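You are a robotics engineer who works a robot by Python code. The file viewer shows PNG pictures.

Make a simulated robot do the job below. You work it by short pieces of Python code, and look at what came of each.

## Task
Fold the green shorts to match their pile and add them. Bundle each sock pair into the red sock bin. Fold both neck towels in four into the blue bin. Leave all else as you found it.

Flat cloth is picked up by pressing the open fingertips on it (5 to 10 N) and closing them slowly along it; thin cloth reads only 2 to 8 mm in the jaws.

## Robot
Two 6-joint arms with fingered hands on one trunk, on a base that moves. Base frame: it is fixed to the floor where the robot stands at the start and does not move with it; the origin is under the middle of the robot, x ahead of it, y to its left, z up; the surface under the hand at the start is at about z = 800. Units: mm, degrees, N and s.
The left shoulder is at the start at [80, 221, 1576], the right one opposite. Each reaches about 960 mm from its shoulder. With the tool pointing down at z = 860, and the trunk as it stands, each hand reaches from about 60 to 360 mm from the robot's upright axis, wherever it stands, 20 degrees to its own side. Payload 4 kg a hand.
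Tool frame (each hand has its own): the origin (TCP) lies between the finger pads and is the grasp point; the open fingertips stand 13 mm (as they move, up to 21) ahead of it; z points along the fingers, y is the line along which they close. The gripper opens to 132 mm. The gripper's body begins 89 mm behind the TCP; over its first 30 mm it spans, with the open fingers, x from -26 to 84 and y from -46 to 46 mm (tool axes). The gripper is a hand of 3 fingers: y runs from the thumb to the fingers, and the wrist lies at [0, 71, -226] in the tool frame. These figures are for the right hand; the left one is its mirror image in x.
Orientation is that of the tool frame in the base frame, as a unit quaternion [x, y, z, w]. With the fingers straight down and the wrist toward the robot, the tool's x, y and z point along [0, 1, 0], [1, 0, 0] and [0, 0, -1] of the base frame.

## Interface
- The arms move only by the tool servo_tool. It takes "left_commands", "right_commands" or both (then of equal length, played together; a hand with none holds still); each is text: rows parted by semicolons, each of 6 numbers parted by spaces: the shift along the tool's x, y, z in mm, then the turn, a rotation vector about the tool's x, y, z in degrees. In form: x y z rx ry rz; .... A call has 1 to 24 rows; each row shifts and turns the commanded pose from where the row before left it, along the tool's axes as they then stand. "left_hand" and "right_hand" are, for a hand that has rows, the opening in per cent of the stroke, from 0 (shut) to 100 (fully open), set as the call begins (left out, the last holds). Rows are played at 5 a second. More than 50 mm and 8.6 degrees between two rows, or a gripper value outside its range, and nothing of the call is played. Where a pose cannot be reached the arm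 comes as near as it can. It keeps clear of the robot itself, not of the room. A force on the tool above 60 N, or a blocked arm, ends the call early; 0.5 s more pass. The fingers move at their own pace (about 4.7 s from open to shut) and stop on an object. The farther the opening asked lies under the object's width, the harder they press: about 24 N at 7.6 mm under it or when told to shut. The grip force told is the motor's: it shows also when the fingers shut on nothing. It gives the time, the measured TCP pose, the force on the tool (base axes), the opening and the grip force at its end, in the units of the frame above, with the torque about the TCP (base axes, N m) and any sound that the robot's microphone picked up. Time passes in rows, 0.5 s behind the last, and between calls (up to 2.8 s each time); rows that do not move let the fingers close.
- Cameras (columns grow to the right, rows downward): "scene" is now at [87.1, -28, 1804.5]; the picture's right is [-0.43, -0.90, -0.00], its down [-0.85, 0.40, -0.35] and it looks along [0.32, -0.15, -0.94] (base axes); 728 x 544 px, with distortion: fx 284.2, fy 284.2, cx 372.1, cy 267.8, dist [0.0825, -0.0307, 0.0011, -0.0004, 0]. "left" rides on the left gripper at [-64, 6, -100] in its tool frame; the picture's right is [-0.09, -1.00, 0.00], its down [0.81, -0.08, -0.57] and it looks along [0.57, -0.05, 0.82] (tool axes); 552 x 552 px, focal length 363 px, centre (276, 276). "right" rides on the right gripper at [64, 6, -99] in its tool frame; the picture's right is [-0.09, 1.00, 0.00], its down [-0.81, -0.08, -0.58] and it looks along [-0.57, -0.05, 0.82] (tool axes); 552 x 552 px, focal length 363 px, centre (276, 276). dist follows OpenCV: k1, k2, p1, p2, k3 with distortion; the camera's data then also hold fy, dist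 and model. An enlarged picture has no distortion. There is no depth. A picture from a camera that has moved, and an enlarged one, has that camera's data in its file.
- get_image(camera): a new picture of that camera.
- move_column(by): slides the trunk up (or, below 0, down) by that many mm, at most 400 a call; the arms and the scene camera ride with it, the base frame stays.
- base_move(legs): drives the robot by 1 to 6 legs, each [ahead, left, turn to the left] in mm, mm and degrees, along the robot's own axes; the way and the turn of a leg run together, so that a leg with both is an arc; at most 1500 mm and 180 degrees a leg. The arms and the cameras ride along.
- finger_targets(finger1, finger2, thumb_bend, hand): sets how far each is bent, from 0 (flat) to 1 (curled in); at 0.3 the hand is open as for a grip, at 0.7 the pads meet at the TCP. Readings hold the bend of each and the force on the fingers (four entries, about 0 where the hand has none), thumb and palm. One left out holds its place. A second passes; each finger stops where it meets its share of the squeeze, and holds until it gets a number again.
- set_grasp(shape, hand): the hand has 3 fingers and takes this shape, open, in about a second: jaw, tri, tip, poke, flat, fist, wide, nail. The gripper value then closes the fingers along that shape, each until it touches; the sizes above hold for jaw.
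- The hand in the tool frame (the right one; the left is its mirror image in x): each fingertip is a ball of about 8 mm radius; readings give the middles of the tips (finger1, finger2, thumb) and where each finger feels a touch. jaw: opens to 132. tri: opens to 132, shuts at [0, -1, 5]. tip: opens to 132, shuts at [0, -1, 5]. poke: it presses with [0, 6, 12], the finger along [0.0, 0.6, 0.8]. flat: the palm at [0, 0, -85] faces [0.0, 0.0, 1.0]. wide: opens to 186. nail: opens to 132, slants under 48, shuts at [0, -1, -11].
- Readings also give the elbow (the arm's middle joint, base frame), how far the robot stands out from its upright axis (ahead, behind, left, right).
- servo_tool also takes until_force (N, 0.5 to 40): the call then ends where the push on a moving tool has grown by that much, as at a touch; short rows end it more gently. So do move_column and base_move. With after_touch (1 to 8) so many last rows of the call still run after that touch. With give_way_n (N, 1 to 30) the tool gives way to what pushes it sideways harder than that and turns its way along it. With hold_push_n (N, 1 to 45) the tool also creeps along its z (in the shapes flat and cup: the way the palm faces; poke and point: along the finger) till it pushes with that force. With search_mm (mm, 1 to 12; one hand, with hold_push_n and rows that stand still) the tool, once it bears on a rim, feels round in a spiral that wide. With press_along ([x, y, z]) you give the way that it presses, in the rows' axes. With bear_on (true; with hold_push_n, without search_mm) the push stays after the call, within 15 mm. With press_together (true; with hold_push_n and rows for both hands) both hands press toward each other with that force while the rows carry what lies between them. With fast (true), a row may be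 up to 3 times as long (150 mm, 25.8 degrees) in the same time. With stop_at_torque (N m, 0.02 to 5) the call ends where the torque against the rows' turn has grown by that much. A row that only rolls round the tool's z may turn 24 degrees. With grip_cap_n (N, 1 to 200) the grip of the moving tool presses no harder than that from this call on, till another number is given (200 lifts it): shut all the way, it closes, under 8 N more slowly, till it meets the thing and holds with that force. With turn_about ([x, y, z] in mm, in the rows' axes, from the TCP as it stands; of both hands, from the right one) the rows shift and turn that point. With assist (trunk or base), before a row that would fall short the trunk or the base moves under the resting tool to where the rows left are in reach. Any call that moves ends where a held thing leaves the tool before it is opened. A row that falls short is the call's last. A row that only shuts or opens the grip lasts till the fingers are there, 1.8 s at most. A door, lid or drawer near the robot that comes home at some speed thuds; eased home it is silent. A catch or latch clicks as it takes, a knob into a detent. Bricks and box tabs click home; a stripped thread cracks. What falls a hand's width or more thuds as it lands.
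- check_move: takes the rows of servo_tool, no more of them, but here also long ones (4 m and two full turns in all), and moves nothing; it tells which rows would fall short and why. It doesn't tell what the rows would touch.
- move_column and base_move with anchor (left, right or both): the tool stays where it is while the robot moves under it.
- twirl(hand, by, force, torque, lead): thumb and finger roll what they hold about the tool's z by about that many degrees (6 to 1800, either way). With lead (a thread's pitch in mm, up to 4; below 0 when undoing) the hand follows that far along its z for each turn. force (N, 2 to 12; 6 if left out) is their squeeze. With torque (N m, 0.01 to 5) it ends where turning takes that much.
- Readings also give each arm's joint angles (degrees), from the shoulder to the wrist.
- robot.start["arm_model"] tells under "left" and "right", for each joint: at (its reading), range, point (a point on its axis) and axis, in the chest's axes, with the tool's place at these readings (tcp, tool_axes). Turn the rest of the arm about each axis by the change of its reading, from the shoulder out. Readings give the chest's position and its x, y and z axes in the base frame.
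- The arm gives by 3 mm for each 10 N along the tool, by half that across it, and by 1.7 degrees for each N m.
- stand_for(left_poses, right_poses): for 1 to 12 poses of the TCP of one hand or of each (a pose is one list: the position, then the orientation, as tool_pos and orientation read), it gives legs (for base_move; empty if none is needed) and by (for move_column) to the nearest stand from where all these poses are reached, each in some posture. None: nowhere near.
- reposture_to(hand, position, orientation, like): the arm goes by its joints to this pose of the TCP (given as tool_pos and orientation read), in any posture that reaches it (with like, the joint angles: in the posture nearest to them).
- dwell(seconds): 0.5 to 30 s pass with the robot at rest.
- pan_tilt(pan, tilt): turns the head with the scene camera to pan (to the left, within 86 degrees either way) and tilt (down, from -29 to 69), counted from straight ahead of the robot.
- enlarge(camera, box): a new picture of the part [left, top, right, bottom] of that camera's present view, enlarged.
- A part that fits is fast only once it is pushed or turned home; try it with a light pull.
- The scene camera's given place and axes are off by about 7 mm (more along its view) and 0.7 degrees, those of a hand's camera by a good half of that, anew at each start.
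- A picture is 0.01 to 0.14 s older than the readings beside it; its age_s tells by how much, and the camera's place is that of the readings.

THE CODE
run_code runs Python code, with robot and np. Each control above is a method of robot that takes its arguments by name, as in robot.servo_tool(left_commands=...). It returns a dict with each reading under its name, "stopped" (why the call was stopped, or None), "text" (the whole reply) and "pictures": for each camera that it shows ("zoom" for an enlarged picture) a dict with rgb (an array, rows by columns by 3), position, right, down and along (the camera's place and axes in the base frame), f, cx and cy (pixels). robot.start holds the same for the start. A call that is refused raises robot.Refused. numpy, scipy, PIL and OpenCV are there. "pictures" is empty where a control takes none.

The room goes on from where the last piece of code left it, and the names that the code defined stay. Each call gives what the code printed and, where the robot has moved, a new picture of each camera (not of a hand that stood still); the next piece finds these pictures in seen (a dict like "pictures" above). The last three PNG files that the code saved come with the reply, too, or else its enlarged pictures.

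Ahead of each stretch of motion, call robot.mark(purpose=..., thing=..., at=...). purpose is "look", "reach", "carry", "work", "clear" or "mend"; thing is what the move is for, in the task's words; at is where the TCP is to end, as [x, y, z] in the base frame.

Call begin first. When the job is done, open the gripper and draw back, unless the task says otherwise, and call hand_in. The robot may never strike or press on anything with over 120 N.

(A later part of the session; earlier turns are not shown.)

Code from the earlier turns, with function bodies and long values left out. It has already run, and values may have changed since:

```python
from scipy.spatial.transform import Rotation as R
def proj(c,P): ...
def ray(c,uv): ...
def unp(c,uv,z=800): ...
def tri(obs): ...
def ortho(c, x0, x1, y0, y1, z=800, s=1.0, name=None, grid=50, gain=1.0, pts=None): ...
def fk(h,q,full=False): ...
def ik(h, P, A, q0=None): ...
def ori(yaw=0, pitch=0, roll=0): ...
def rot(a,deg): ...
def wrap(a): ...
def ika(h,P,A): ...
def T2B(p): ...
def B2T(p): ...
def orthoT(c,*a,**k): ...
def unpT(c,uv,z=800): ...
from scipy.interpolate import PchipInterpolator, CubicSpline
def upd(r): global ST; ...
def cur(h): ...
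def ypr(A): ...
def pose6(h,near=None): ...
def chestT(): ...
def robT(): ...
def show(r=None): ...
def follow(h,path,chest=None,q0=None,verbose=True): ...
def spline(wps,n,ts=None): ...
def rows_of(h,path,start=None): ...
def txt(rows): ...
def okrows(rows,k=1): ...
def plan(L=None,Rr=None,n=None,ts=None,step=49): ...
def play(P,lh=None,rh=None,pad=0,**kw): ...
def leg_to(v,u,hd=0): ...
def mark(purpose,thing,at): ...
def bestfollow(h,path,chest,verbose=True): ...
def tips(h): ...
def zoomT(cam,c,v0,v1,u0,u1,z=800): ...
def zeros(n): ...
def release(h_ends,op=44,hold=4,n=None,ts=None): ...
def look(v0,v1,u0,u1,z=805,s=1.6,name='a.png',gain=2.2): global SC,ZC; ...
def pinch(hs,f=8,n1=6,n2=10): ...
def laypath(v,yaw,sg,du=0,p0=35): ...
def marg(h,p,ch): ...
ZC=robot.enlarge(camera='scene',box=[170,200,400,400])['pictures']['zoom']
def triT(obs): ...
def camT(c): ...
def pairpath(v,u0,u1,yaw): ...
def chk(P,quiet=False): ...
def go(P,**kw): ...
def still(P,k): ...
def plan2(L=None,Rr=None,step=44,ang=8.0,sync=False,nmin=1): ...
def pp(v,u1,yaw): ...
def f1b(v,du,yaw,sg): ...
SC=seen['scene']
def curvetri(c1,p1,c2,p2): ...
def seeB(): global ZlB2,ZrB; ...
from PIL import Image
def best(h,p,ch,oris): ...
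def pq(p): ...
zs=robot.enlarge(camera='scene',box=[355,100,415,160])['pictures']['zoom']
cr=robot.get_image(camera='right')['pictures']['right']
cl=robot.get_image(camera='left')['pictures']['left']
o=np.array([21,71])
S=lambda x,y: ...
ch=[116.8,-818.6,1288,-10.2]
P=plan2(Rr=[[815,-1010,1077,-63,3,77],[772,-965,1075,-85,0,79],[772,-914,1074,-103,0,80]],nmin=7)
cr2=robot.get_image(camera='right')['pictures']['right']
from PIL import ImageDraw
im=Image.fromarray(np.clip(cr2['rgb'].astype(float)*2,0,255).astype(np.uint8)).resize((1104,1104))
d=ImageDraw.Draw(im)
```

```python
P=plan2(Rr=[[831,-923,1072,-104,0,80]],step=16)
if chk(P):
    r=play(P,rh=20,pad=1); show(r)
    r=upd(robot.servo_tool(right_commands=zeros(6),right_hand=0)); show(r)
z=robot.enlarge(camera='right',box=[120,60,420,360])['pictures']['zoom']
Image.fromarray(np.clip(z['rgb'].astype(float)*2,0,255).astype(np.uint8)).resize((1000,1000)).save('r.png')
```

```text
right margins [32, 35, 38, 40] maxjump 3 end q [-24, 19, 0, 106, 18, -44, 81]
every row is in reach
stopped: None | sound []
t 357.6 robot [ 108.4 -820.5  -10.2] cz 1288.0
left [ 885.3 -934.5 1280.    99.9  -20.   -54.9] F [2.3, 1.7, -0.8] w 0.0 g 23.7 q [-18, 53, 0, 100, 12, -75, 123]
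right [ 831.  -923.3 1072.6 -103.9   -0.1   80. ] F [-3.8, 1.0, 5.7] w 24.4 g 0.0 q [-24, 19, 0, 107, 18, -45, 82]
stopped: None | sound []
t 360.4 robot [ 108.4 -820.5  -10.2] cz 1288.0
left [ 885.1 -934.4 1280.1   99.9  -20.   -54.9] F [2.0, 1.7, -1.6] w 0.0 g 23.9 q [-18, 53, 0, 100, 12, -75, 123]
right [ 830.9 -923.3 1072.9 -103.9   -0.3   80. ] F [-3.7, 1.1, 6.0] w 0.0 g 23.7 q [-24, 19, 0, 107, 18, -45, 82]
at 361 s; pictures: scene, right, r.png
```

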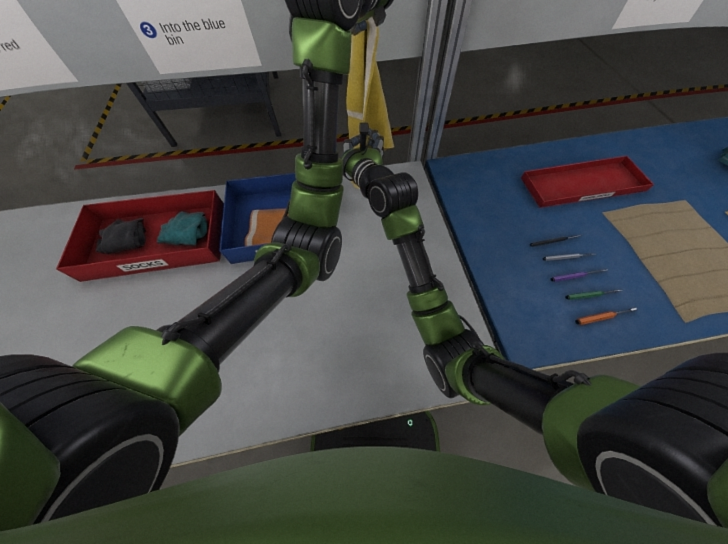

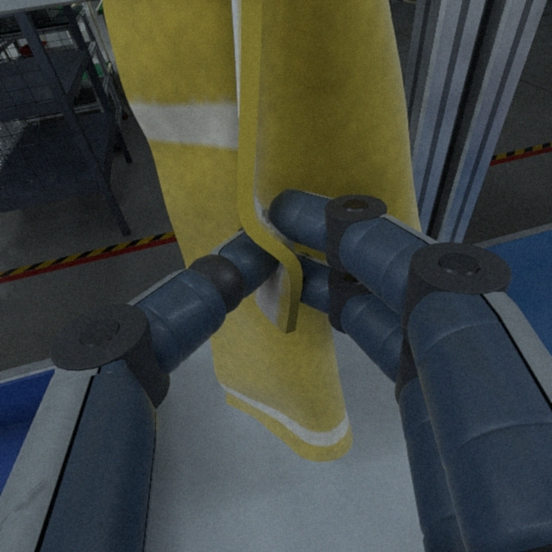

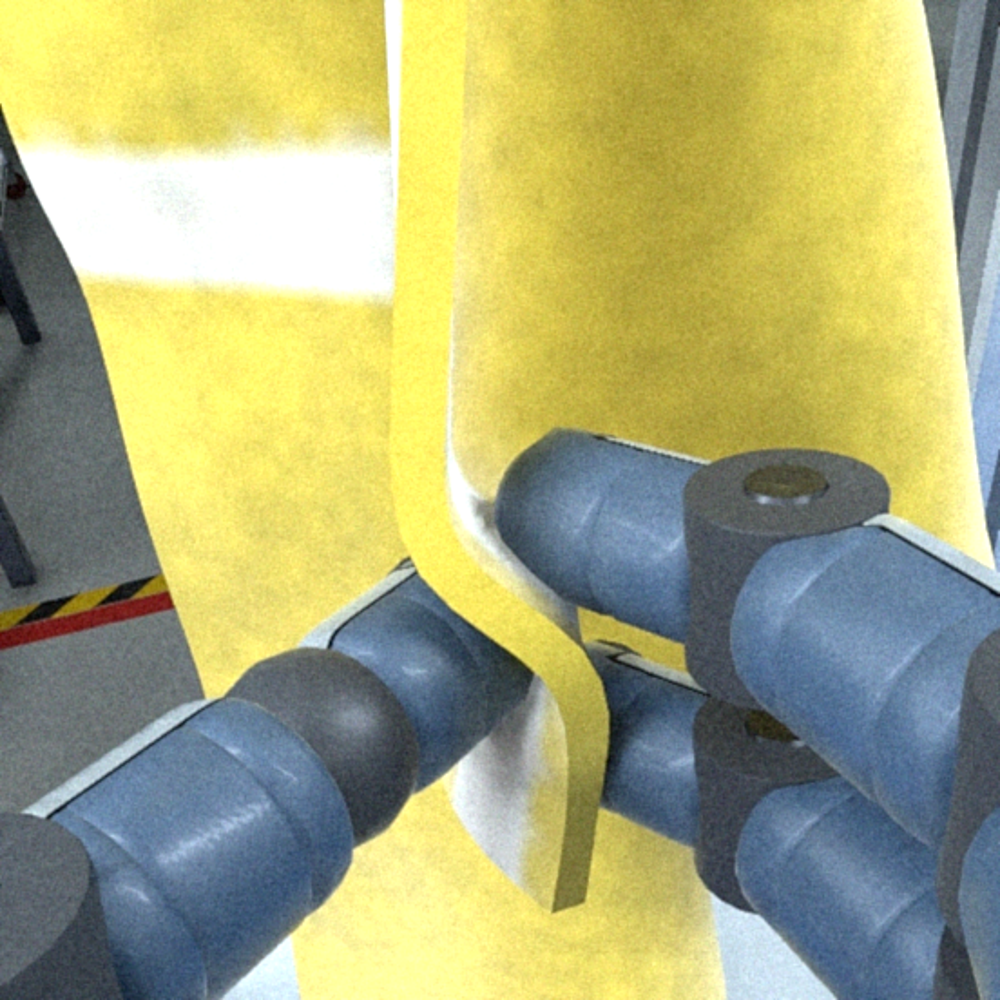

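```python
ch=[116.8,-818.6,1288,-10.2]
for z in (1150,1235):
  for yaw in (-40,-20,0):
    print(z,yaw,[((p,ro),marg('right',[875,-1080,z,yaw,p,ro],ch)) for p in (70,85,100) for ro in (0,20)])
print(marg('left',[880,-865,1235,95,-15,-58],ch))
from scipy.spatial.transform import Slerp
def slerp_path(h,pos_wps,ori_wps,n):
    p0,A0_=cur(h)
    pos=np.vstack([p0,np.array(pos_wps,float)]); t=np.linspace(0,1,len(pos)); tt=np.linspace(0,1,n+1)[1:]
    pp=PchipInterpolator(t,pos)(tt)
    Rs=R.from_matrix([A0_]+[ori(*o) for o in ori_wps]); s=Slerp(np.linspace(0,1,len(Rs)),Rs)(tt)
    return np.array([np.r_[p,ypr(A)] for p,A in zip(pp,s.as_matrix())])
P={'left':slerp_path('left',[[885,-915,1275],[882,-885,1255],[880,-866,1238]],[(95,-15,-58)],14),
   'right':slerp_path('right',[[835,-1005,1095],[860,-1065,1160],[876,-1080,1236]],[(-20,85,10)],14)}
print(np.linalg.norm(P['left'][:,:3]-P['right'][:,:3],axis=1).round())
print(np.abs(rows_of('right',P['right'])[:,3:]).max(0), np.linalg.norm(rows_of('right',P['right'])[:,3:],axis=1).max())
chk(P)
```

```text
1150 -40 [((70, 0), 3), ((70, 20), 5), ((85, 0), 17), ((85, 20), 20), ((100, 0), 33), ((100, 20), 38)]
1150 -20 [((70, 0), 3), ((70, 20), 5), ((85, 0), 20), ((85, 20), 21), ((100, 0), 40), ((100, 20), 41)]
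1150 0 [((70, 0), 3), ((70, 20), 3), ((85, 0), 21), ((85, 20), 19), ((100, 0), 42), ((100, 20), 38)]
1235 -40 [((70, 0), -3), ((70, 20), -2), ((85, 0), 9), ((85, 20), 11), ((100, 0), 25), ((100, 20), 28)]
1235 -20 [((70, 0), -4), ((70, 20), -3), ((85, 0), 11), ((85, 20), 11), ((100, 0), 30), ((100, 20), 30)]
1235 0 [((70, 0), -4), ((70, 20), -3), ((85, 0), 11), ((85, 20), 11), ((100, 0), 31), ((100, 20), 29)]
37
[213. 210. 208. 207. 207. 206. 204. 204. 205. 205. 206. 208. 211. 214.]
[0.06131403 0.50110318 6.41533174] 6.435164737414894
left margins [40, 40, 39, 39, 39, 38, 38, 38, 37, 37, 37, 37, 37, 37] maxjump 1 end q [-11, 45, 0, 108, 22, -78, 112]
right margins [39, 38, 37, 37, 36, 37, 33, 29, 25, 21, 18, 15, 13, 11] maxjump 7 end q [-11, 46, 0, 102, -7, -104, 6]
every row is in reach
at 363 s; pictures: scene
```

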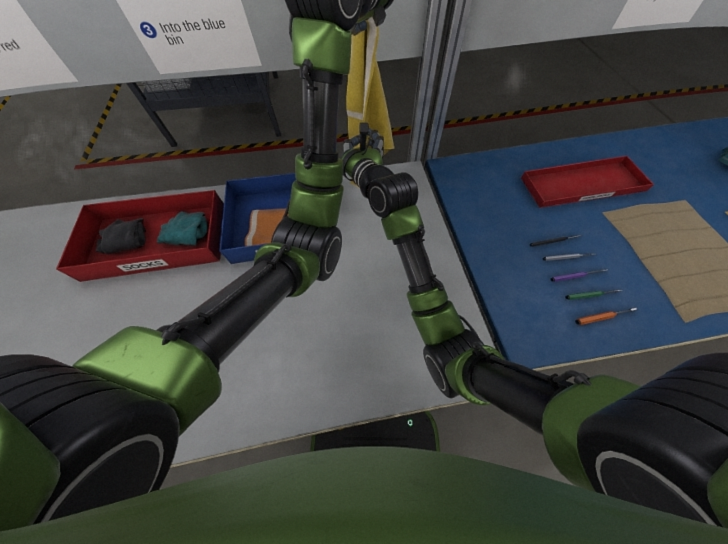

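```python
mark('work','yellow neck towel: hold it open by two corners',[876,-1080,1236])
r=play(P); show(r)
zs=robot.enlarge(camera='scene',box=[300,10,480,220])['pictures']['zoom']
Image.fromarray(np.clip(zs['rgb'].astype(float)*1.6,0,255).astype(np.uint8)).resize((zs['rgb'].shape[1]*2,zs['rgb'].shape[0]*2)).save('a.png')
```

```text
stopped: None | sound []
t 366.3 robot [ 108.4 -820.5  -10.2] cz 1288.0
left [ 880.1 -866.4 1238.6   95.1  -15.2  -57.8] F [2.6, -1.7, -1.1] w 0.0 g 24.0 q [-10, 45, 0, 109, 22, -78, 113]
right [  876.4 -1078.1  1235.7   -15.3    84.7     5.4] F [-3.4, 3.4, 5.2] w 0.0 g 23.9 q [-11, 46, 0, 103, -8, -104, 6]
at 367 s; pictures: scene, right, left, a.png
```

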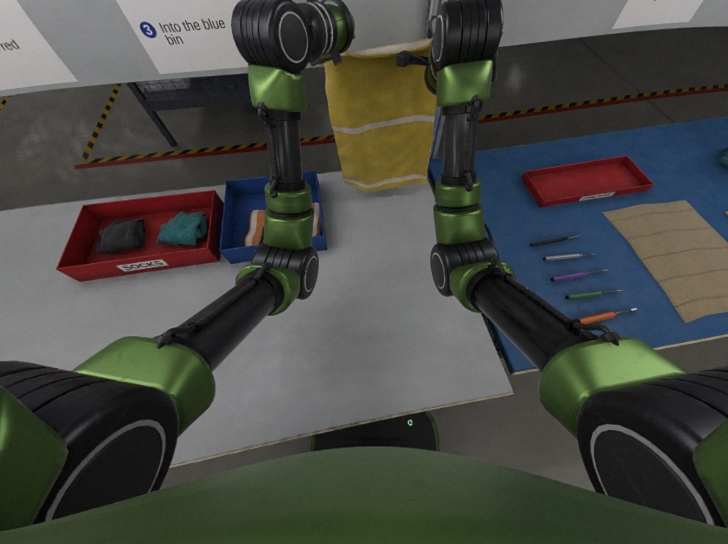

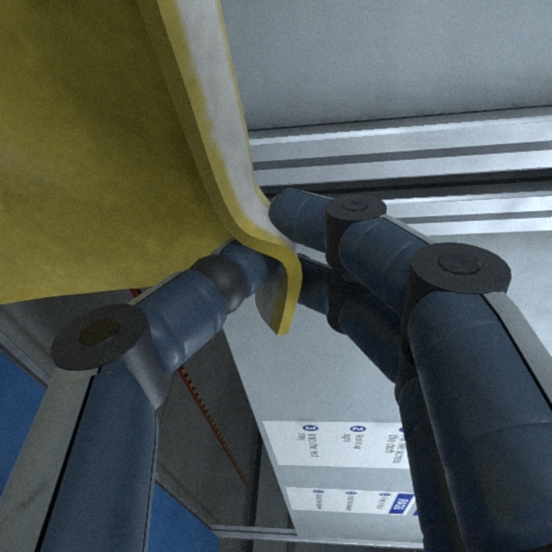

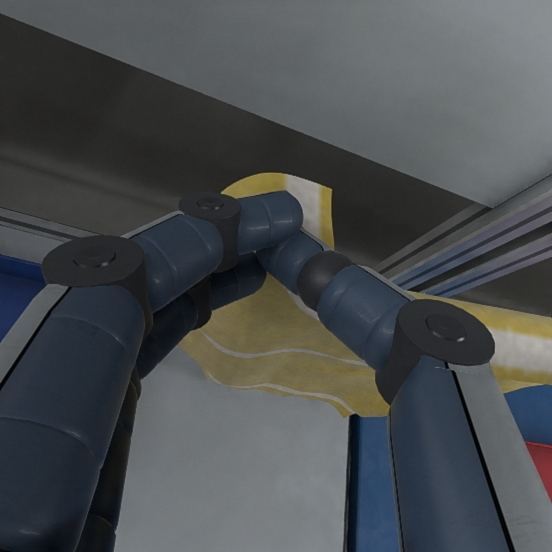

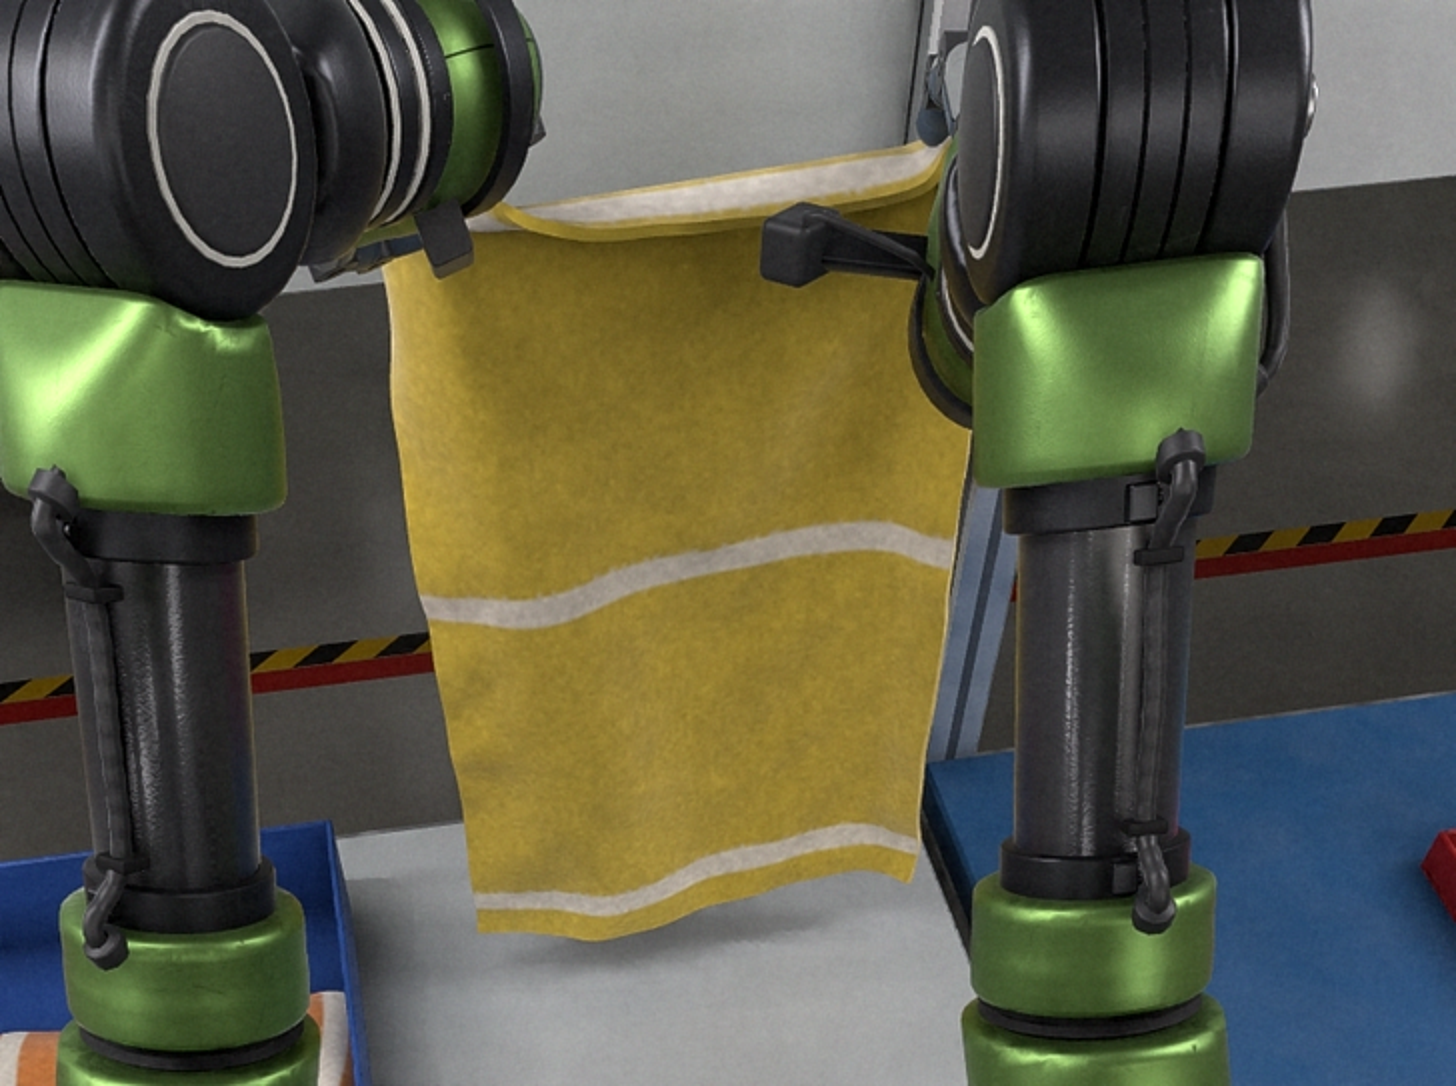

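```python
def laypath(Le,Re):
    Lw=[[880,-866.4,1238.6,95,-15,-58],[835,-867,1170,92,-13,-60],[700,-868,1040,86,-10,-64],[540,-868,925,80,-5,-70],[400,-868,868]+list(Le),[325,-868,850]+list(Le)]
    Rw=[[876,-1078,1235.7,-10,84.7,0],[833,-1076,1168,-8,80,0],[698,-1076,1038,-6,70,0],[538,-1076,920,-4,58,0],[398,-1076,858]+[Re[0],Re[1]+4,Re[2]],[322,-1076,834]+list(Re)]
    return spline(Lw,18),spline(Rw,18)
for rv in (-40,-90,-140):
  for cz in (1449,1500):
    ch=[rv+8,-835,cz,-10.2]
    for Le in [(75,0,-75),(60,0,-75)]:
        L_,R_=laypath(Le,(0,46,0)); print(rv,cz,Le); bestfollow('left',L_,ch)
    bestfollow('right',R_,ch)
```

```text
-40 1449 (75, 0, -75)
left margins [56, 60, 63, 61, 58, 56, 54, 52, 51, 51, 51, 51, 49, 46, 42, 34, -2, 35] maxjump 140 end q [-56, -30, 0, 92, 31, 20, 73]
-40 1449 (60, 0, -75)
left margins [56, 60, 63, 61, 58, 56, 54, 52, 51, 51, 51, 51, 50, 46, 44, 41, 37, 34] maxjump 12 end q [-28, -32, 0, 92, 113, -36, -26]
right margins [42, 45, 43, 41, 39, 38, 36, 35, 34, 33, 33, 32, 32, 32, 32, 32, 33, 33] maxjump 5 end q [-7, -27, 0, 114, 0, -81, -4]
-40 1500 (75, 0, -75)
left margins [52, 54, 57, 60, 63, 63, 62, 61, 61, 61, 59, 56, 52, 49, 36, 19, -6, 40] maxjump 154 end q [-56, -25, 0, 78, 22, 27, 82]
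-40 1500 (60, 0, -75)
left margins [52, 54, 57, 60, 63, 63, 62, 61, 60, 61, 59, 56, 52, 50, 48, 45, 42, 39] maxjump 12 end q [-28, -27, 0, 79, 123, -40, -38]
right margins [37, 41, 45, 49, 47, 46, 44, 43, 42, 42, 41, 41, 40, 40, 40, 40, 41, 40] maxjump 5 end q [-7, -25, 0, 104, 0, -73, -4]
-90 1449 (75, 0, -75)
left margins [40, 44, 49, 54, 58, 61, 64, 61, 60, 59, 58, 57, 56, 52, 48, 45, 37, 9] maxjump 28 end q [-39, -27, 0, 90, 155, -17, -57]
-90 1449 (60, 0, -75)
left margins [40, 44, 49, 54, 58, 61, 64, 61, 60, 59, 58, 57, 56, 53, 50, 47, 43, 39] maxjump 10 end q [-16, -27, 0, 90, 101, -45, -17]
right margins [17, 25, 33, 40, 46, 43, 41, 39, 37, 36, 35, 33, 32, 32, 31, 31, 31, 31] maxjump 8 end q [-7, -19, 0, 108, 0, -83, -3]
-90 1500 (75, 0, -75)
left margins [34, 38, 43, 47, 50, 53, 56, 57, 58, 59, 59, 59, 59, 56, 48, 37, 22, 1] maxjump 22 end q [-39, -22, 0, 76, 163, -25, -66]
-90 1500 (60, 0, -75)
left margins [34, 38, 43, 47, 50, 53, 56, 57, 58, 59, 59, 59, 59, 57, 54, 51, 48, 44] maxjump 9 end q [-16, -22, 0, 76, 109, -47, -29]
right margins [2, 15, 24, 32, 38, 44, 48, 47, 46, 44, 43, 42, 41, 40, 40, 39, 39, 39] maxjump 13 end q [-7, -18, 0, 99, 0, -75, -3]
-140 1449 (75, 0, -75)
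left margins [12, 23, 31, 37, 43, 48, 52, 55, 58, 60, 61, 63, 63, 59, 55, 51, 47, 40] maxjump 13 end q [-27, -22, 0, 87, 124, -22, -30]
-140 1449 (60, 0, -75)
left margins [12, 23, 31, 37, 43, 48, 52, 55, 58, 60, 61, 63, 63, 60, 57, 54, 49, 45] maxjump 10 end q [-10, -20, 0, 86, 96, -50, -13]
right unreachable
-140 1500 (75, 0, -75)
left unreachable
-140 1500 (60, 0, -75)
left unreachable
right unreachable
at 367 s; pictures: none, as the robot has not moved
```

```python
mark('work','yellow neck towel: make room to lay it flat',[876,-1078,1236])
r=upd(robot.move_column(by=161,anchor='both')); show(r)
if not r.get('stopped'):
    r=upd(robot.base_move(legs=[leg_to(-65,-832,-10.2)],anchor='both')); show(r)
```

```text
stopped: None | sound []
t 369.7 robot [ 108.4 -820.5  -10.2] cz 1448.7
left [ 879.9 -866.3 1237.5   95.2  -15.2  -57.7] F [2.7, -1.1, -0.8] w 0.0 g 24.1 q [-10, 27, 0, 107, 26, -60, 104]
right [  876.7 -1078.3  1235.8   -16.1    84.8     6.2] F [-2.4, 3.0, 5.4] w 0.0 g 24.2 q [-11, 29, 0, 100, -7, -85, 9]
stopped: None | sound []
t 374.1 robot [ -58.  -833.2  -10. ] cz 1448.6
left [ 881.9 -866.4 1237.6   94.9  -15.   -58.2] F [2.0, -1.1, -0.9] w 0.0 g 23.8 q [-4, 50, 0, 64, 41, -46, 85]
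right [  878.8 -1078.2  1235.4   -15.6    84.8     5.7] F [-3.3, 3.3, 5.5] w 0.0 g 23.8 q [-12, 58, 0, 47, -9, -60, 13]
at 374 s; pictures: scene
```

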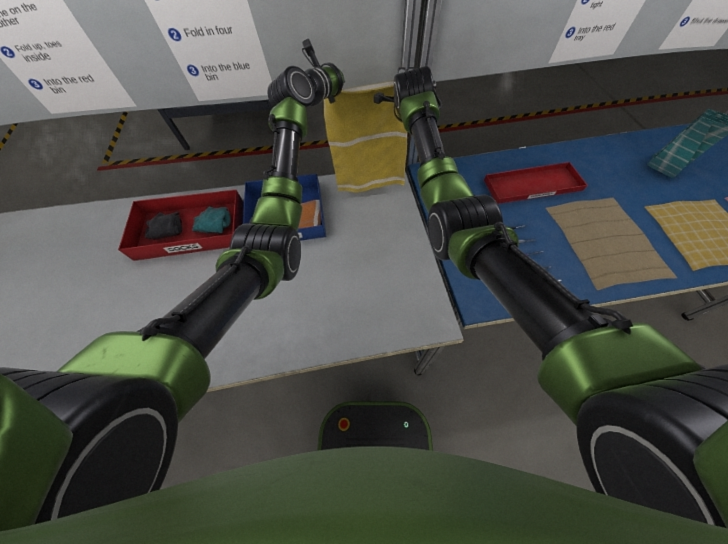

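```python
Lw=[[835,-870,1180,92,-13,-60],[700,-875,1055,84,-10,-63],[540,-877,935,74,-5,-68],[400,-877,868,64,0,-72],[316,-877,846,60,0,-72]]
Rw=[[831,-1080,1178,-8,80,0],[696,-1084,1053,-6,70,0],[536,-1086,930,-4,58,0],[396,-1087,858,0,49,0],[312,-1087,833,0,45,0]]
P=plan2(L=Lw,Rr=Rw,sync=True,step=40)
print(np.linalg.norm(P['left'][:,:3]-P['right'][:,:3],axis=1).round())
mark('work','yellow neck towel: lay it flat',[312,-1087,833])
r=go(P)
look(230,800,-1200,-740,z=805,s=2)
```

```text
[211. 210. 210. 209. 209. 209. 209. 209. 209. 209. 209. 209. 210. 210. 210. 210. 210. 210.]
left margins [50, 55, 60, 64, 61, 58, 55, 54, 53, 52, 52, 52, 52, 49, 46, 42, 39, 36] maxjump 9 end q [-28, -30, 0, 93, 106, -34, -17]
right margins [35, 42, 44, 41, 39, 37, 35, 34, 33, 32, 31, 31, 30, 30, 30, 30, 30, 31] maxjump 7 end q [-3, -24, 0, 112, 1, -83, -7]
every row is in reach
stopped: None | sound []
t 379.6 robot [ -57.9 -833.2  -10. ] cz 1448.7
left [ 314.7 -878.5  846.7   60.1   -0.   -71.8] F [2.1, 1.8, 0.5] w 0.0 g 2.8 q [-28, -30, 0, 93, 106, -33, -16]
right [  310.3 -1087.7   834.3    -0.2    45.     -0.1] F [-1.8, 1.0, 3.5] w 0.0 g 23.9 q [-4, -24, 0, 113, 0, -84, -7]
at 380 s; pictures: scene, right, left, a.png
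```

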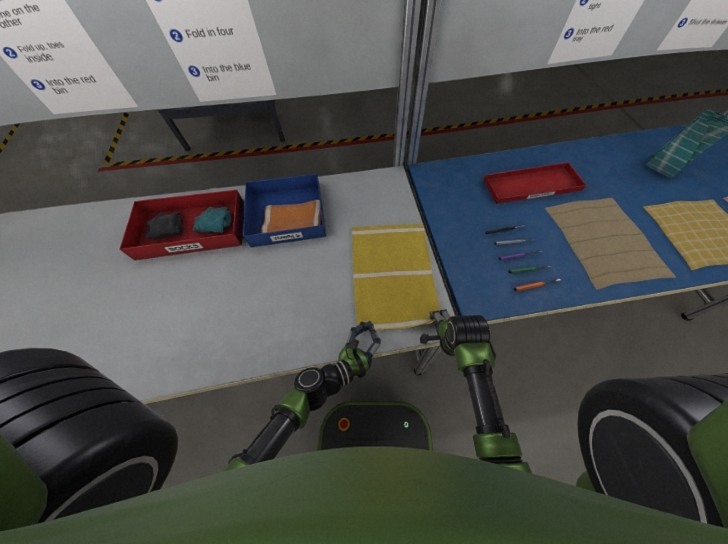

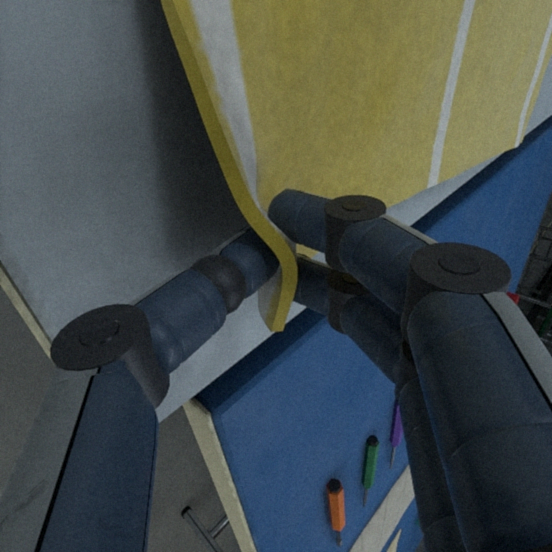

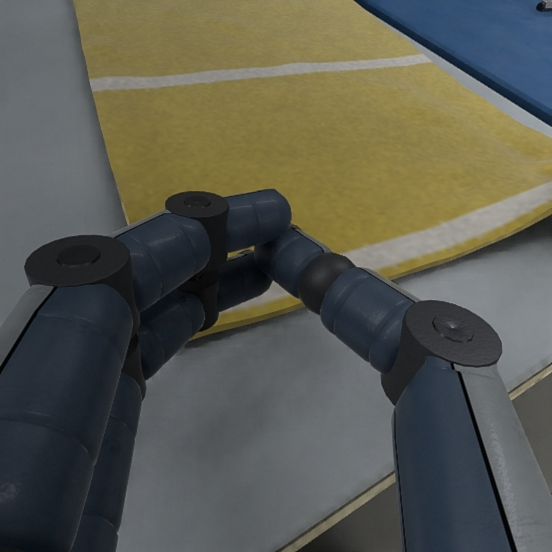

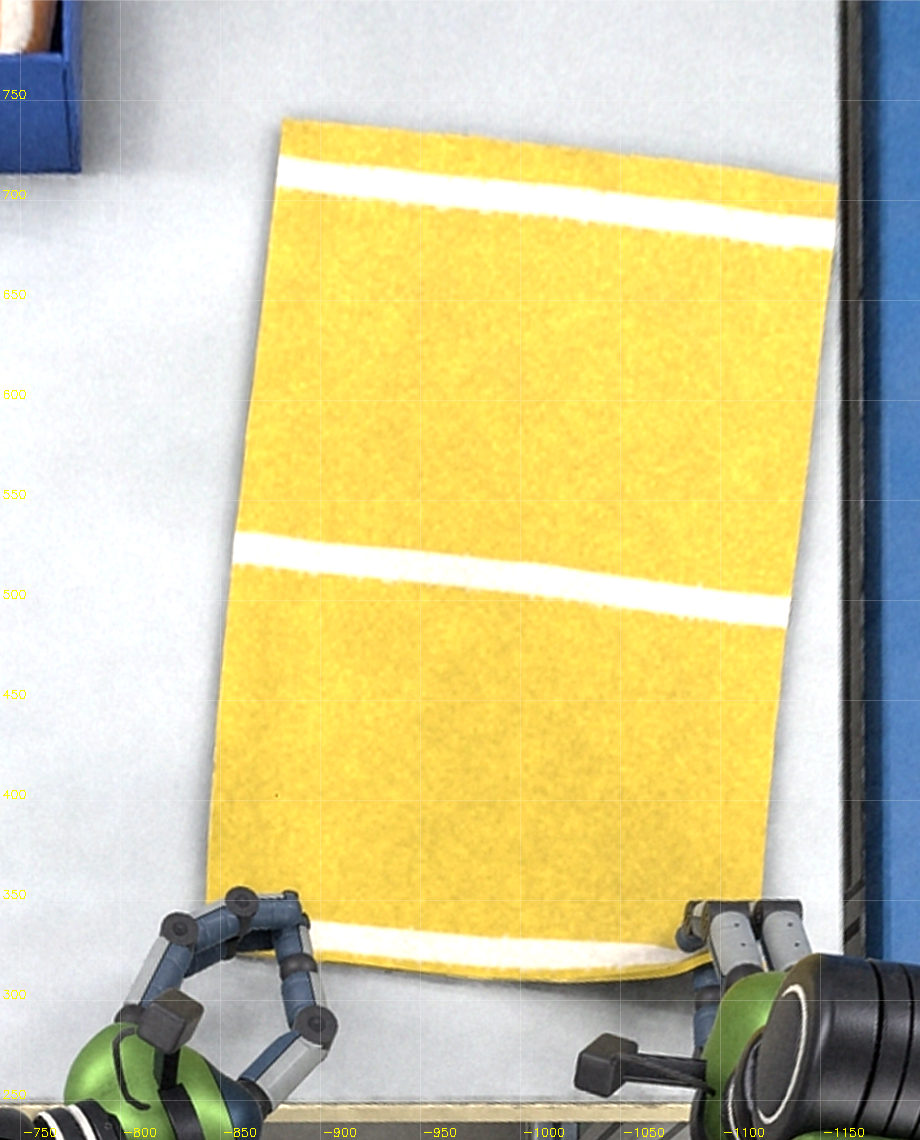

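```python
SC0,ZC0=SC,ZC
def back(p,new,old):
    d=rot([0,0,1],old[2]-new[2])@np.array([p[0]-new[0],p[1]-new[1],0])
    return [old[0]+d[0],old[1]+d[1],p[2],p[3]+old[2]-new[2],p[4],p[5]]
new=(102,-825,0); old=robT()
Rt=back([362,-985,890,-95,0,0],new,old); Lt=back([665,-1014,890,85,0,0],new,old)
print(np.round(Rt),np.round(Lt))
ch=[110,-825,1449,0]
print(marg('right',[362,-985,818,-95,0,0],ch),marg('left',[665,-1014,818,85,0,0],ch))
P=plan2(L=[[318,-885,880,62,0,-62],[400,-990,915,69,0,-30],Lt],Rr=[[275,-1087,846,-3,44,0],[225,-1075,880,-45,25,0],Rt])
print(np.linalg.norm(P['left'][:,:3]-P['right'][:,:3],axis=1).round())
P=still(P,3)
chk(P)
```

```text
[  170. -1036.   890.  -105.     0.     0.] [  464. -1117.   890.    75.     0.     0.]
29 2
[212. 211. 207. 201. 196. 194. 196. 202. 210. 220. 232. 247. 264. 283. 304.]
left margins [36, 36, 36, 34, 34, 36, 34, 33, 34, 36, 40, 44, 47, 44, 43, 43, 44, 28] maxjump 21 end q [-35, 39, 0, 47, 37, -68, 111]
right margins [31, 31, 31, 28, 24, 18, 13, 9, 6, 4, 3, 3, 4, 5, 8, 11, 15, 18] maxjump 11 end q [5, -32, 0, 129, 40, -95, 95]
every row is in reach
at 383 s; pictures: scene
```

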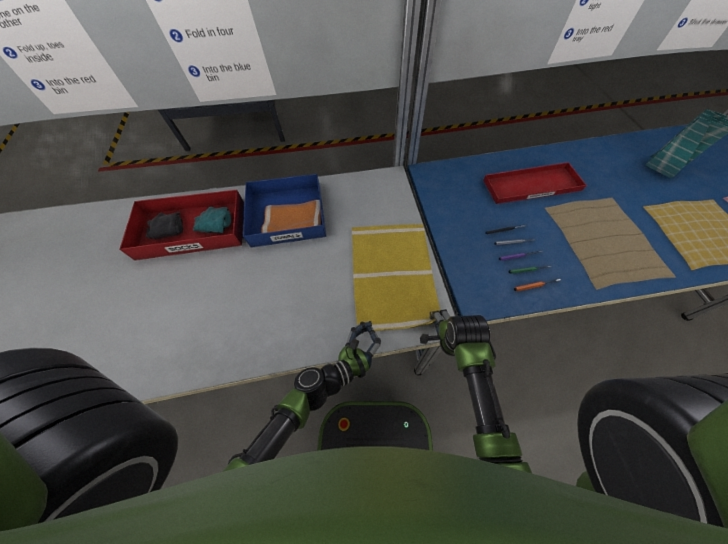

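```python
def fold1(pn,pf,ang,du=-40,dv=-20):
    e=np.array([-np.sin(np.radians(ang)),np.cos(np.radians(ang))])
    prof=[(0,0,819,0),(du*0.3,0.2,870,8),(du,0.7,955,25),(du+61,1,938,33),(du+116,1,905,39),(du+171,1,858,43),(du+211,1,830,45)]
    Rw=[[*(np.array(pn)+e*s+[dv*k,0]),z,-90+ang,p,0] for s,k,z,p in prof]
    Lw=[[*(np.array(pf)+e*s+[dv*k,0]),z,90+ang,-p,0] for s,k,z,p in prof]
    return Lw,Rw
Lw,Rw=fold1((362,-985),(665,-1014),-5.4)
print(np.round(Lw[-1]),np.round(Rw[-1]))
for ch in ([116,-836,1449,-5],[116,-836,1449,-10],[116,-836,1420,-5]):
    print(ch); bestfollow('left',np.vstack([Lw[:1],spline(Lw,14)]),ch); bestfollow('right',np.vstack([Rw[:1],spline(Rw,14)]),ch)
```

```text
[ 661. -844.  830.   85.  -45.    0.] [ 358. -815.  830.  -95.   45.    0.]
[116, -836, 1449, -5]
left margins [26, 35, 42, 45, 44, 44, 44, 41, 39, 36, 34, 31, 29, 26, 23] maxjump 9 end q [3, 22, 0, 44, 84, -91, 65]
right margins [30, 24, 19, 14, 9, 7, 9, 10, 10, 10, 11, 13, 16, 17, 15] maxjump 11 end q [-66, 4, 0, 86, -2, -94, 156]
[116, -836, 1449, -10]
left margins [34, 42, 45, 44, 43, 43, 43, 41, 38, 36, 33, 31, 28, 25, 22] maxjump 8 end q [9, 17, 0, 51, 84, -93, 68]
right margins [32, 26, 21, 16, 11, 9, 9, 9, 9, 10, 11, 13, 16, 18, 17] maxjump 10 end q [-69, 6, 0, 84, -2, -94, 154]
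[116, -836, 1420, -5]
left margins [34, 42, 43, 41, 41, 41, 42, 40, 37, 35, 33, 31, 28, 25, 22] maxjump 8 end q [3, 18, 0, 55, 84, -92, 73]
right margins [25, 19, 14, 9, 5, 3, 4, 5, 5, 5, 6, 8, 11, 13, 15] maxjump 11 end q [-66, 3, 0, 91, -2, -99, 156]
at 383 s; pictures: none, as the robot has not moved
```

```python
new=(108,-826,-10); old=robT()
Rt=back([362,-985,885,-95,0,0],new,old); Lt=back([665,-1014,885,85,0,0],new,old)
P=plan2(L=[[322,-885,880,62,0,-62],[420,-950,905,73,0,-28],Lt],Rr=[[278,-1087,845,-4,44,0],[232,-1052,872,-50,24,0],Rt])
print(np.linalg.norm(P['left'][:,:3]-P['right'][:,:3],axis=1).round())
P=still(P,4)
if chk(P):
    mark('clear','yellow neck towel: let go of the corners',Rt)
    r=play(P,lh=34,rh=21); show(r)
    look(230,800,-1200,-740,z=805,s=2,gain=1.7)
```

```text
[211. 209. 204. 201. 199. 200. 205. 214. 224. 236. 251. 267. 285. 304.]
left margins [36, 36, 36, 36, 35, 35, 36, 34, 34, 35, 37, 41, 45, 44, 42, 41, 41, 43] maxjump 23 end q [-26, 29, 0, 63, 36, -72, 116]
right margins [31, 31, 31, 31, 29, 25, 20, 16, 12, 9, 7, 6, 6, 7, 9, 12, 16, 20] maxjump 11 end q [-9, -26, 0, 125, 40, -94, 98]
every row is in reach
stopped: None | sound []
t 391.8 robot [ -57.9 -833.2  -10. ] cz 1448.7
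left [  499.4 -1021.5   884.8    84.9    -0.1    -0. ] F [-0.5, 0.3, 0.5] w 44.2 g 0.1 q [-26, 28, 0, 65, 35, -73, 116]
right [ 196.3 -992.8  883.9  -94.9   -0.     0. ] F [0.4, 0.0, 0.2] w 29.0 g 0.0 q [-10, -27, 0, 125, 40, -94, 99]
at 392 s; pictures: scene, right, left, a.png
```

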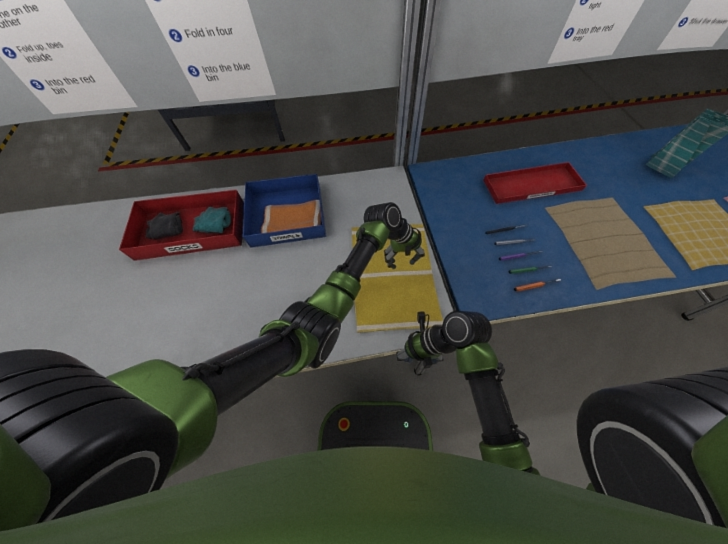

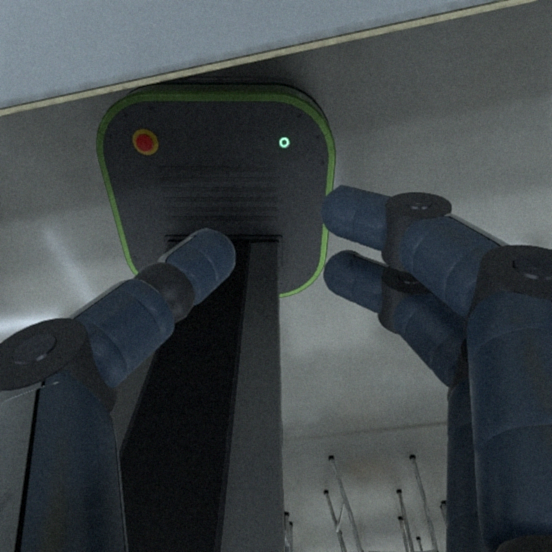

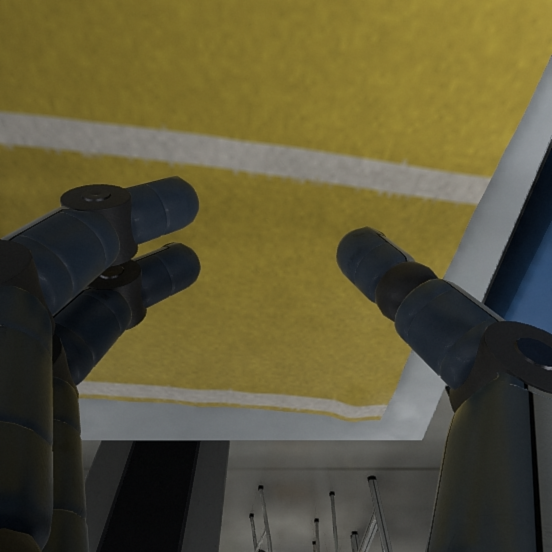

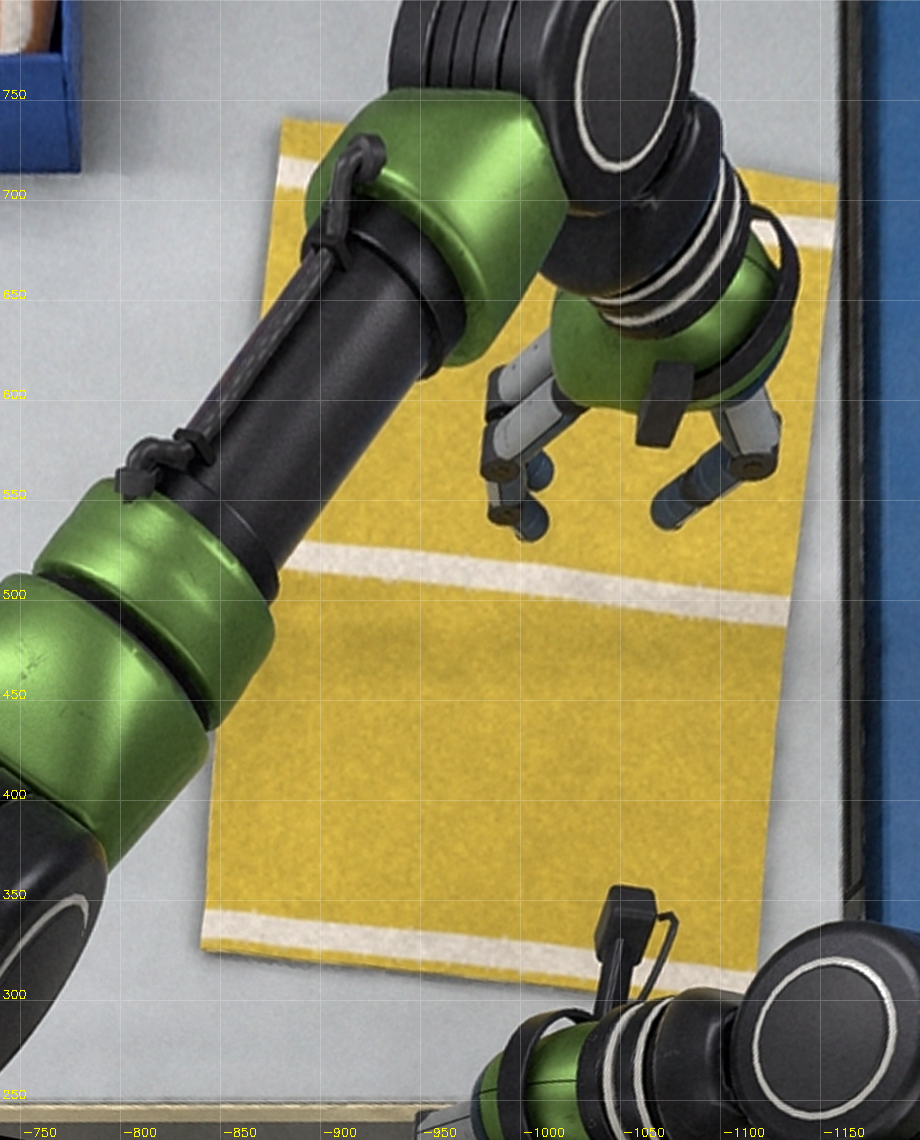

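```python
clA=robot.get_image(camera='left')['pictures']['left']
mark('reach','yellow neck towel: centre line',[665,-1014,885])
r=upd(robot.base_move(legs=[leg_to(108,-826,-10)])); show(r)
cl=robot.get_image(camera='left')['pictures']['left']; cr=robot.get_image(camera='right')['pictures']['right']
orthoT(cl,270,760,-1200,-800,z=805,s=2,name='l.png',gain=1.8)
orthoT(cr,270,470,-1200,-800,z=805,s=2,name='r.png',gain=1.8)
look(270,760,-1200,-800,z=805,s=2,gain=1.7)
```

```text
stopped: None | sound []
t 394.2 robot [ 105.6 -823.8  -10.4] cz 1448.7
left [  663.9 -1015.2   885.1    84.9    -0.1    -0. ] F [0.1, 0.4, 0.4] w 44.2 g 0.0 q [-26, 28, 0, 65, 35, -73, 116]
right [ 360.4 -986.7  884.2  -94.8   -0.     0. ] F [0.7, 0.2, -0.4] w 29.0 g 0.2 q [-10, -27, 0, 125, 40, -94, 99]
at 394 s; pictures: scene, right, left, l.png, r.png, a.png
```

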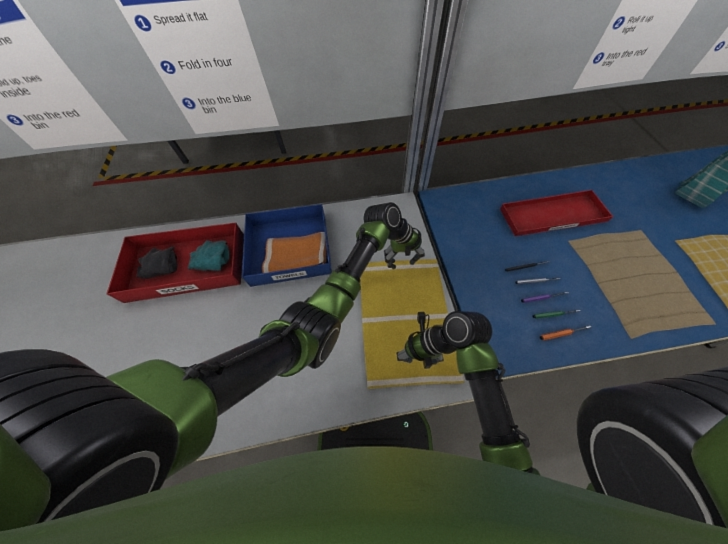

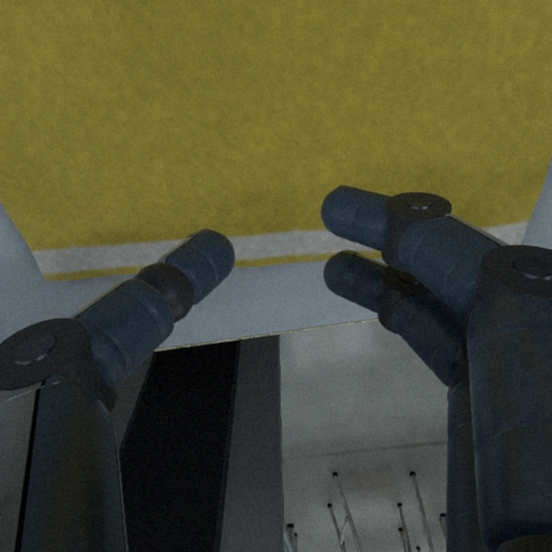

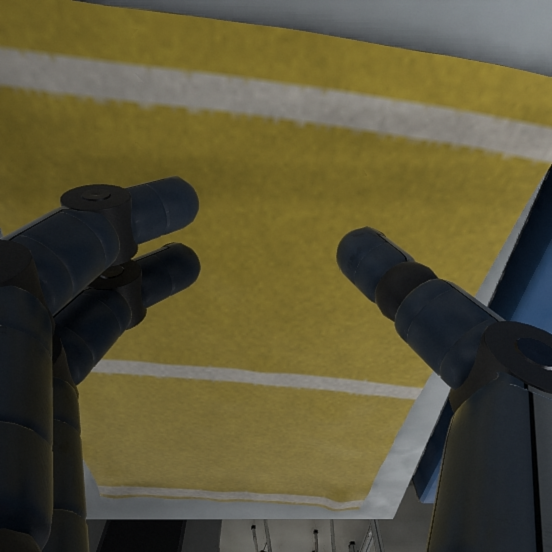

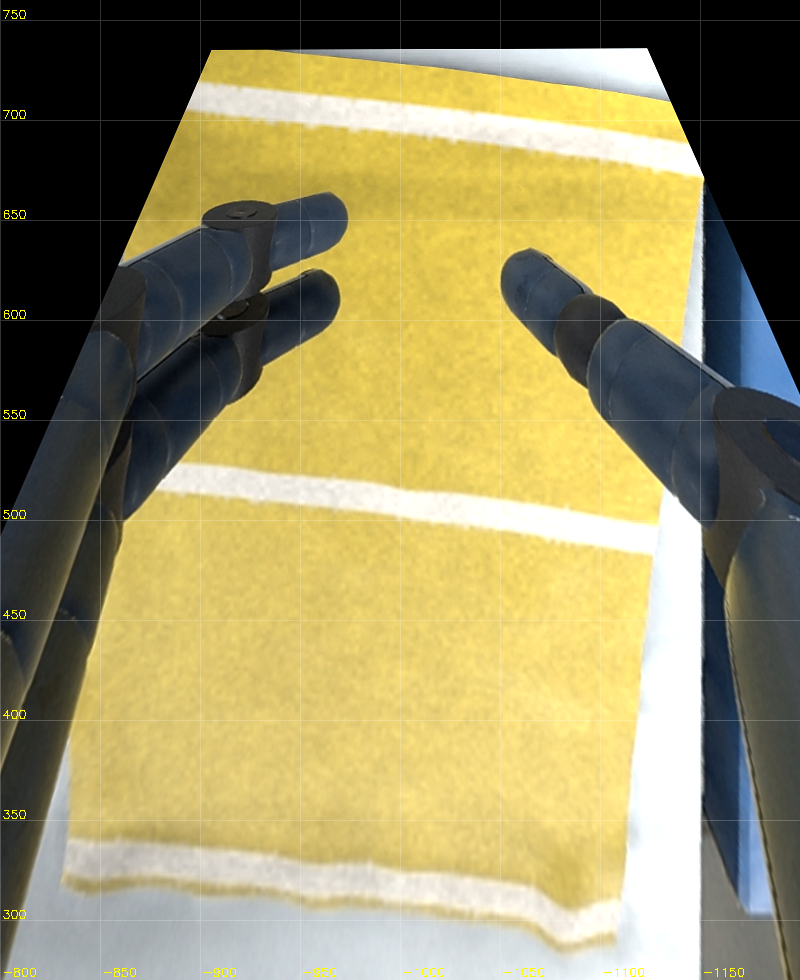

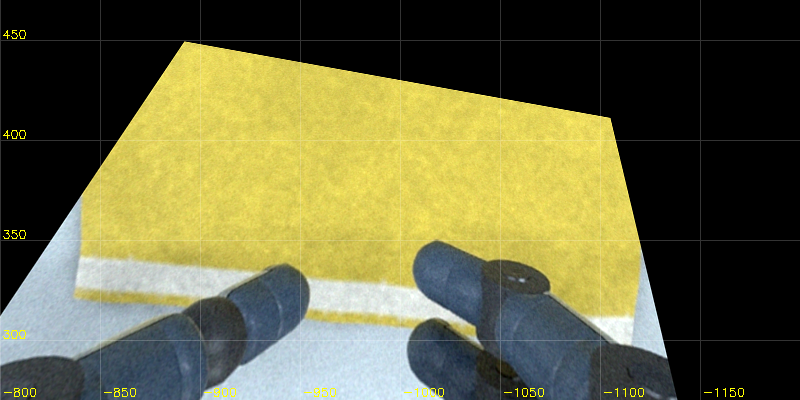

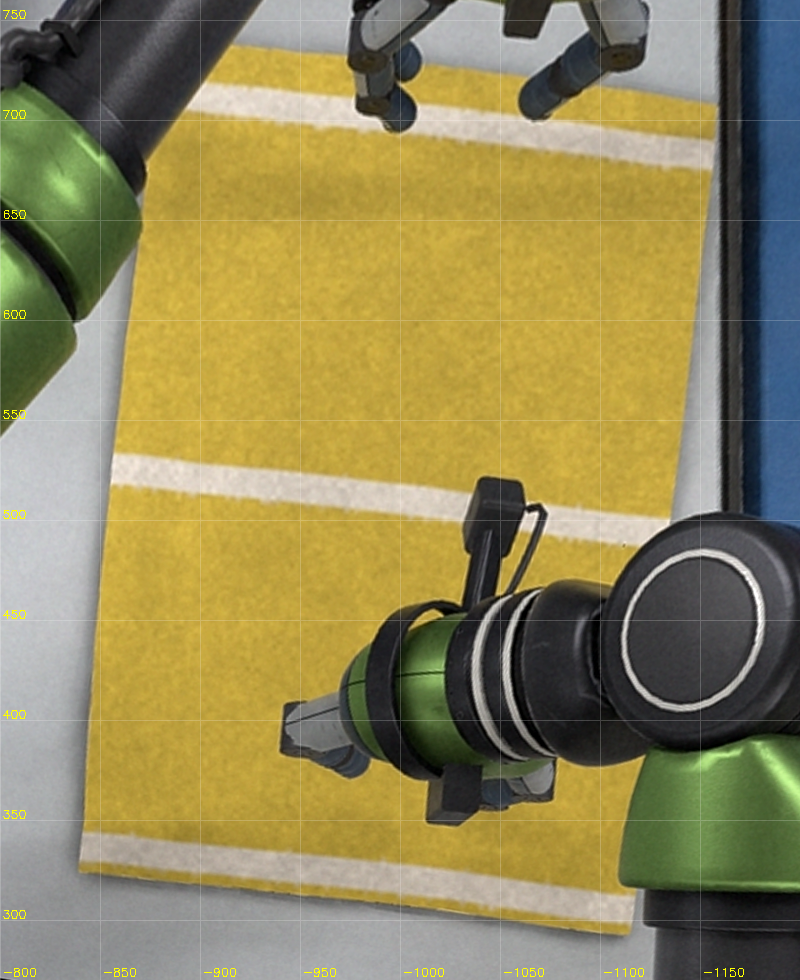

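```python
P=plan2(L=[[663,-1011.5,824,84.5,0,0]],Rr=[[360,-982,824,-95.5,0,0]],step=16)
mark('reach','yellow neck towel: centre line',[663,-1011,818])
r=go(P,lh=34,rh=34)
if r is not None:
    r=pinch(['left','right'],f=7)
```

```text
left margins [42, 39, 35, 32] maxjump 4 end q [-26, 30, 0, 50, 39, -63, 108]
right margins [23, 25, 27, 29] maxjump 3 end q [-10, -26, 0, 115, 40, -85, 93]
every row is in reach
stopped: None | sound []
t 395.4 robot [ 105.5 -823.8  -10.4] cz 1448.7
left [  664.1 -1011.7   823.7    84.5    -0.      0.2] F [-0.2, 0.5, 0.7] w 44.2 g 0.1 q [-26, 30, 0, 52, 38, -64, 108]
right [ 360.3 -981.9  823.7  -95.3   -0.1   -0.2] F [0.3, -0.4, 0.6] w 44.5 g 0.1 q [-11, -26, 0, 115, 40, -85, 94]
stopped: None | sound []
t 396.8 robot [ 105.5 -823.8  -10.4] cz 1448.9
left [  663.5 -1011.4   815.9    84.5    -0.      0.1] F [-1.4, 1.8, 7.3] w 45.1 g 0.0 q [-26, 30, 0, 49, 39, -63, 107]
right [ 360.5 -981.3  816.7  -95.4    0.1    0. ] F [-0.2, -0.4, 7.6] w 44.8 g 0.0 q [-11, -26, 0, 114, 40, -84, 93]
stopped: None | sound []
t 401.7 robot [ 105.5 -823.8  -10.4] cz 1448.7
left [  663.9 -1012.1   816.1    84.5    -0.1     0.1] F [-0.9, 1.4, 7.2] w 1.3 g 24.0 q [-26, 30, 0, 49, 39, -62, 107]
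right [ 361.2 -981.8  816.6  -95.4   -0.1   -0. ] F [-0.2, -0.2, 6.8] w 2.8 g 23.7 q [-11, -26, 0, 114, 40, -84, 93]
at 402 s; pictures: scene, right, left
```

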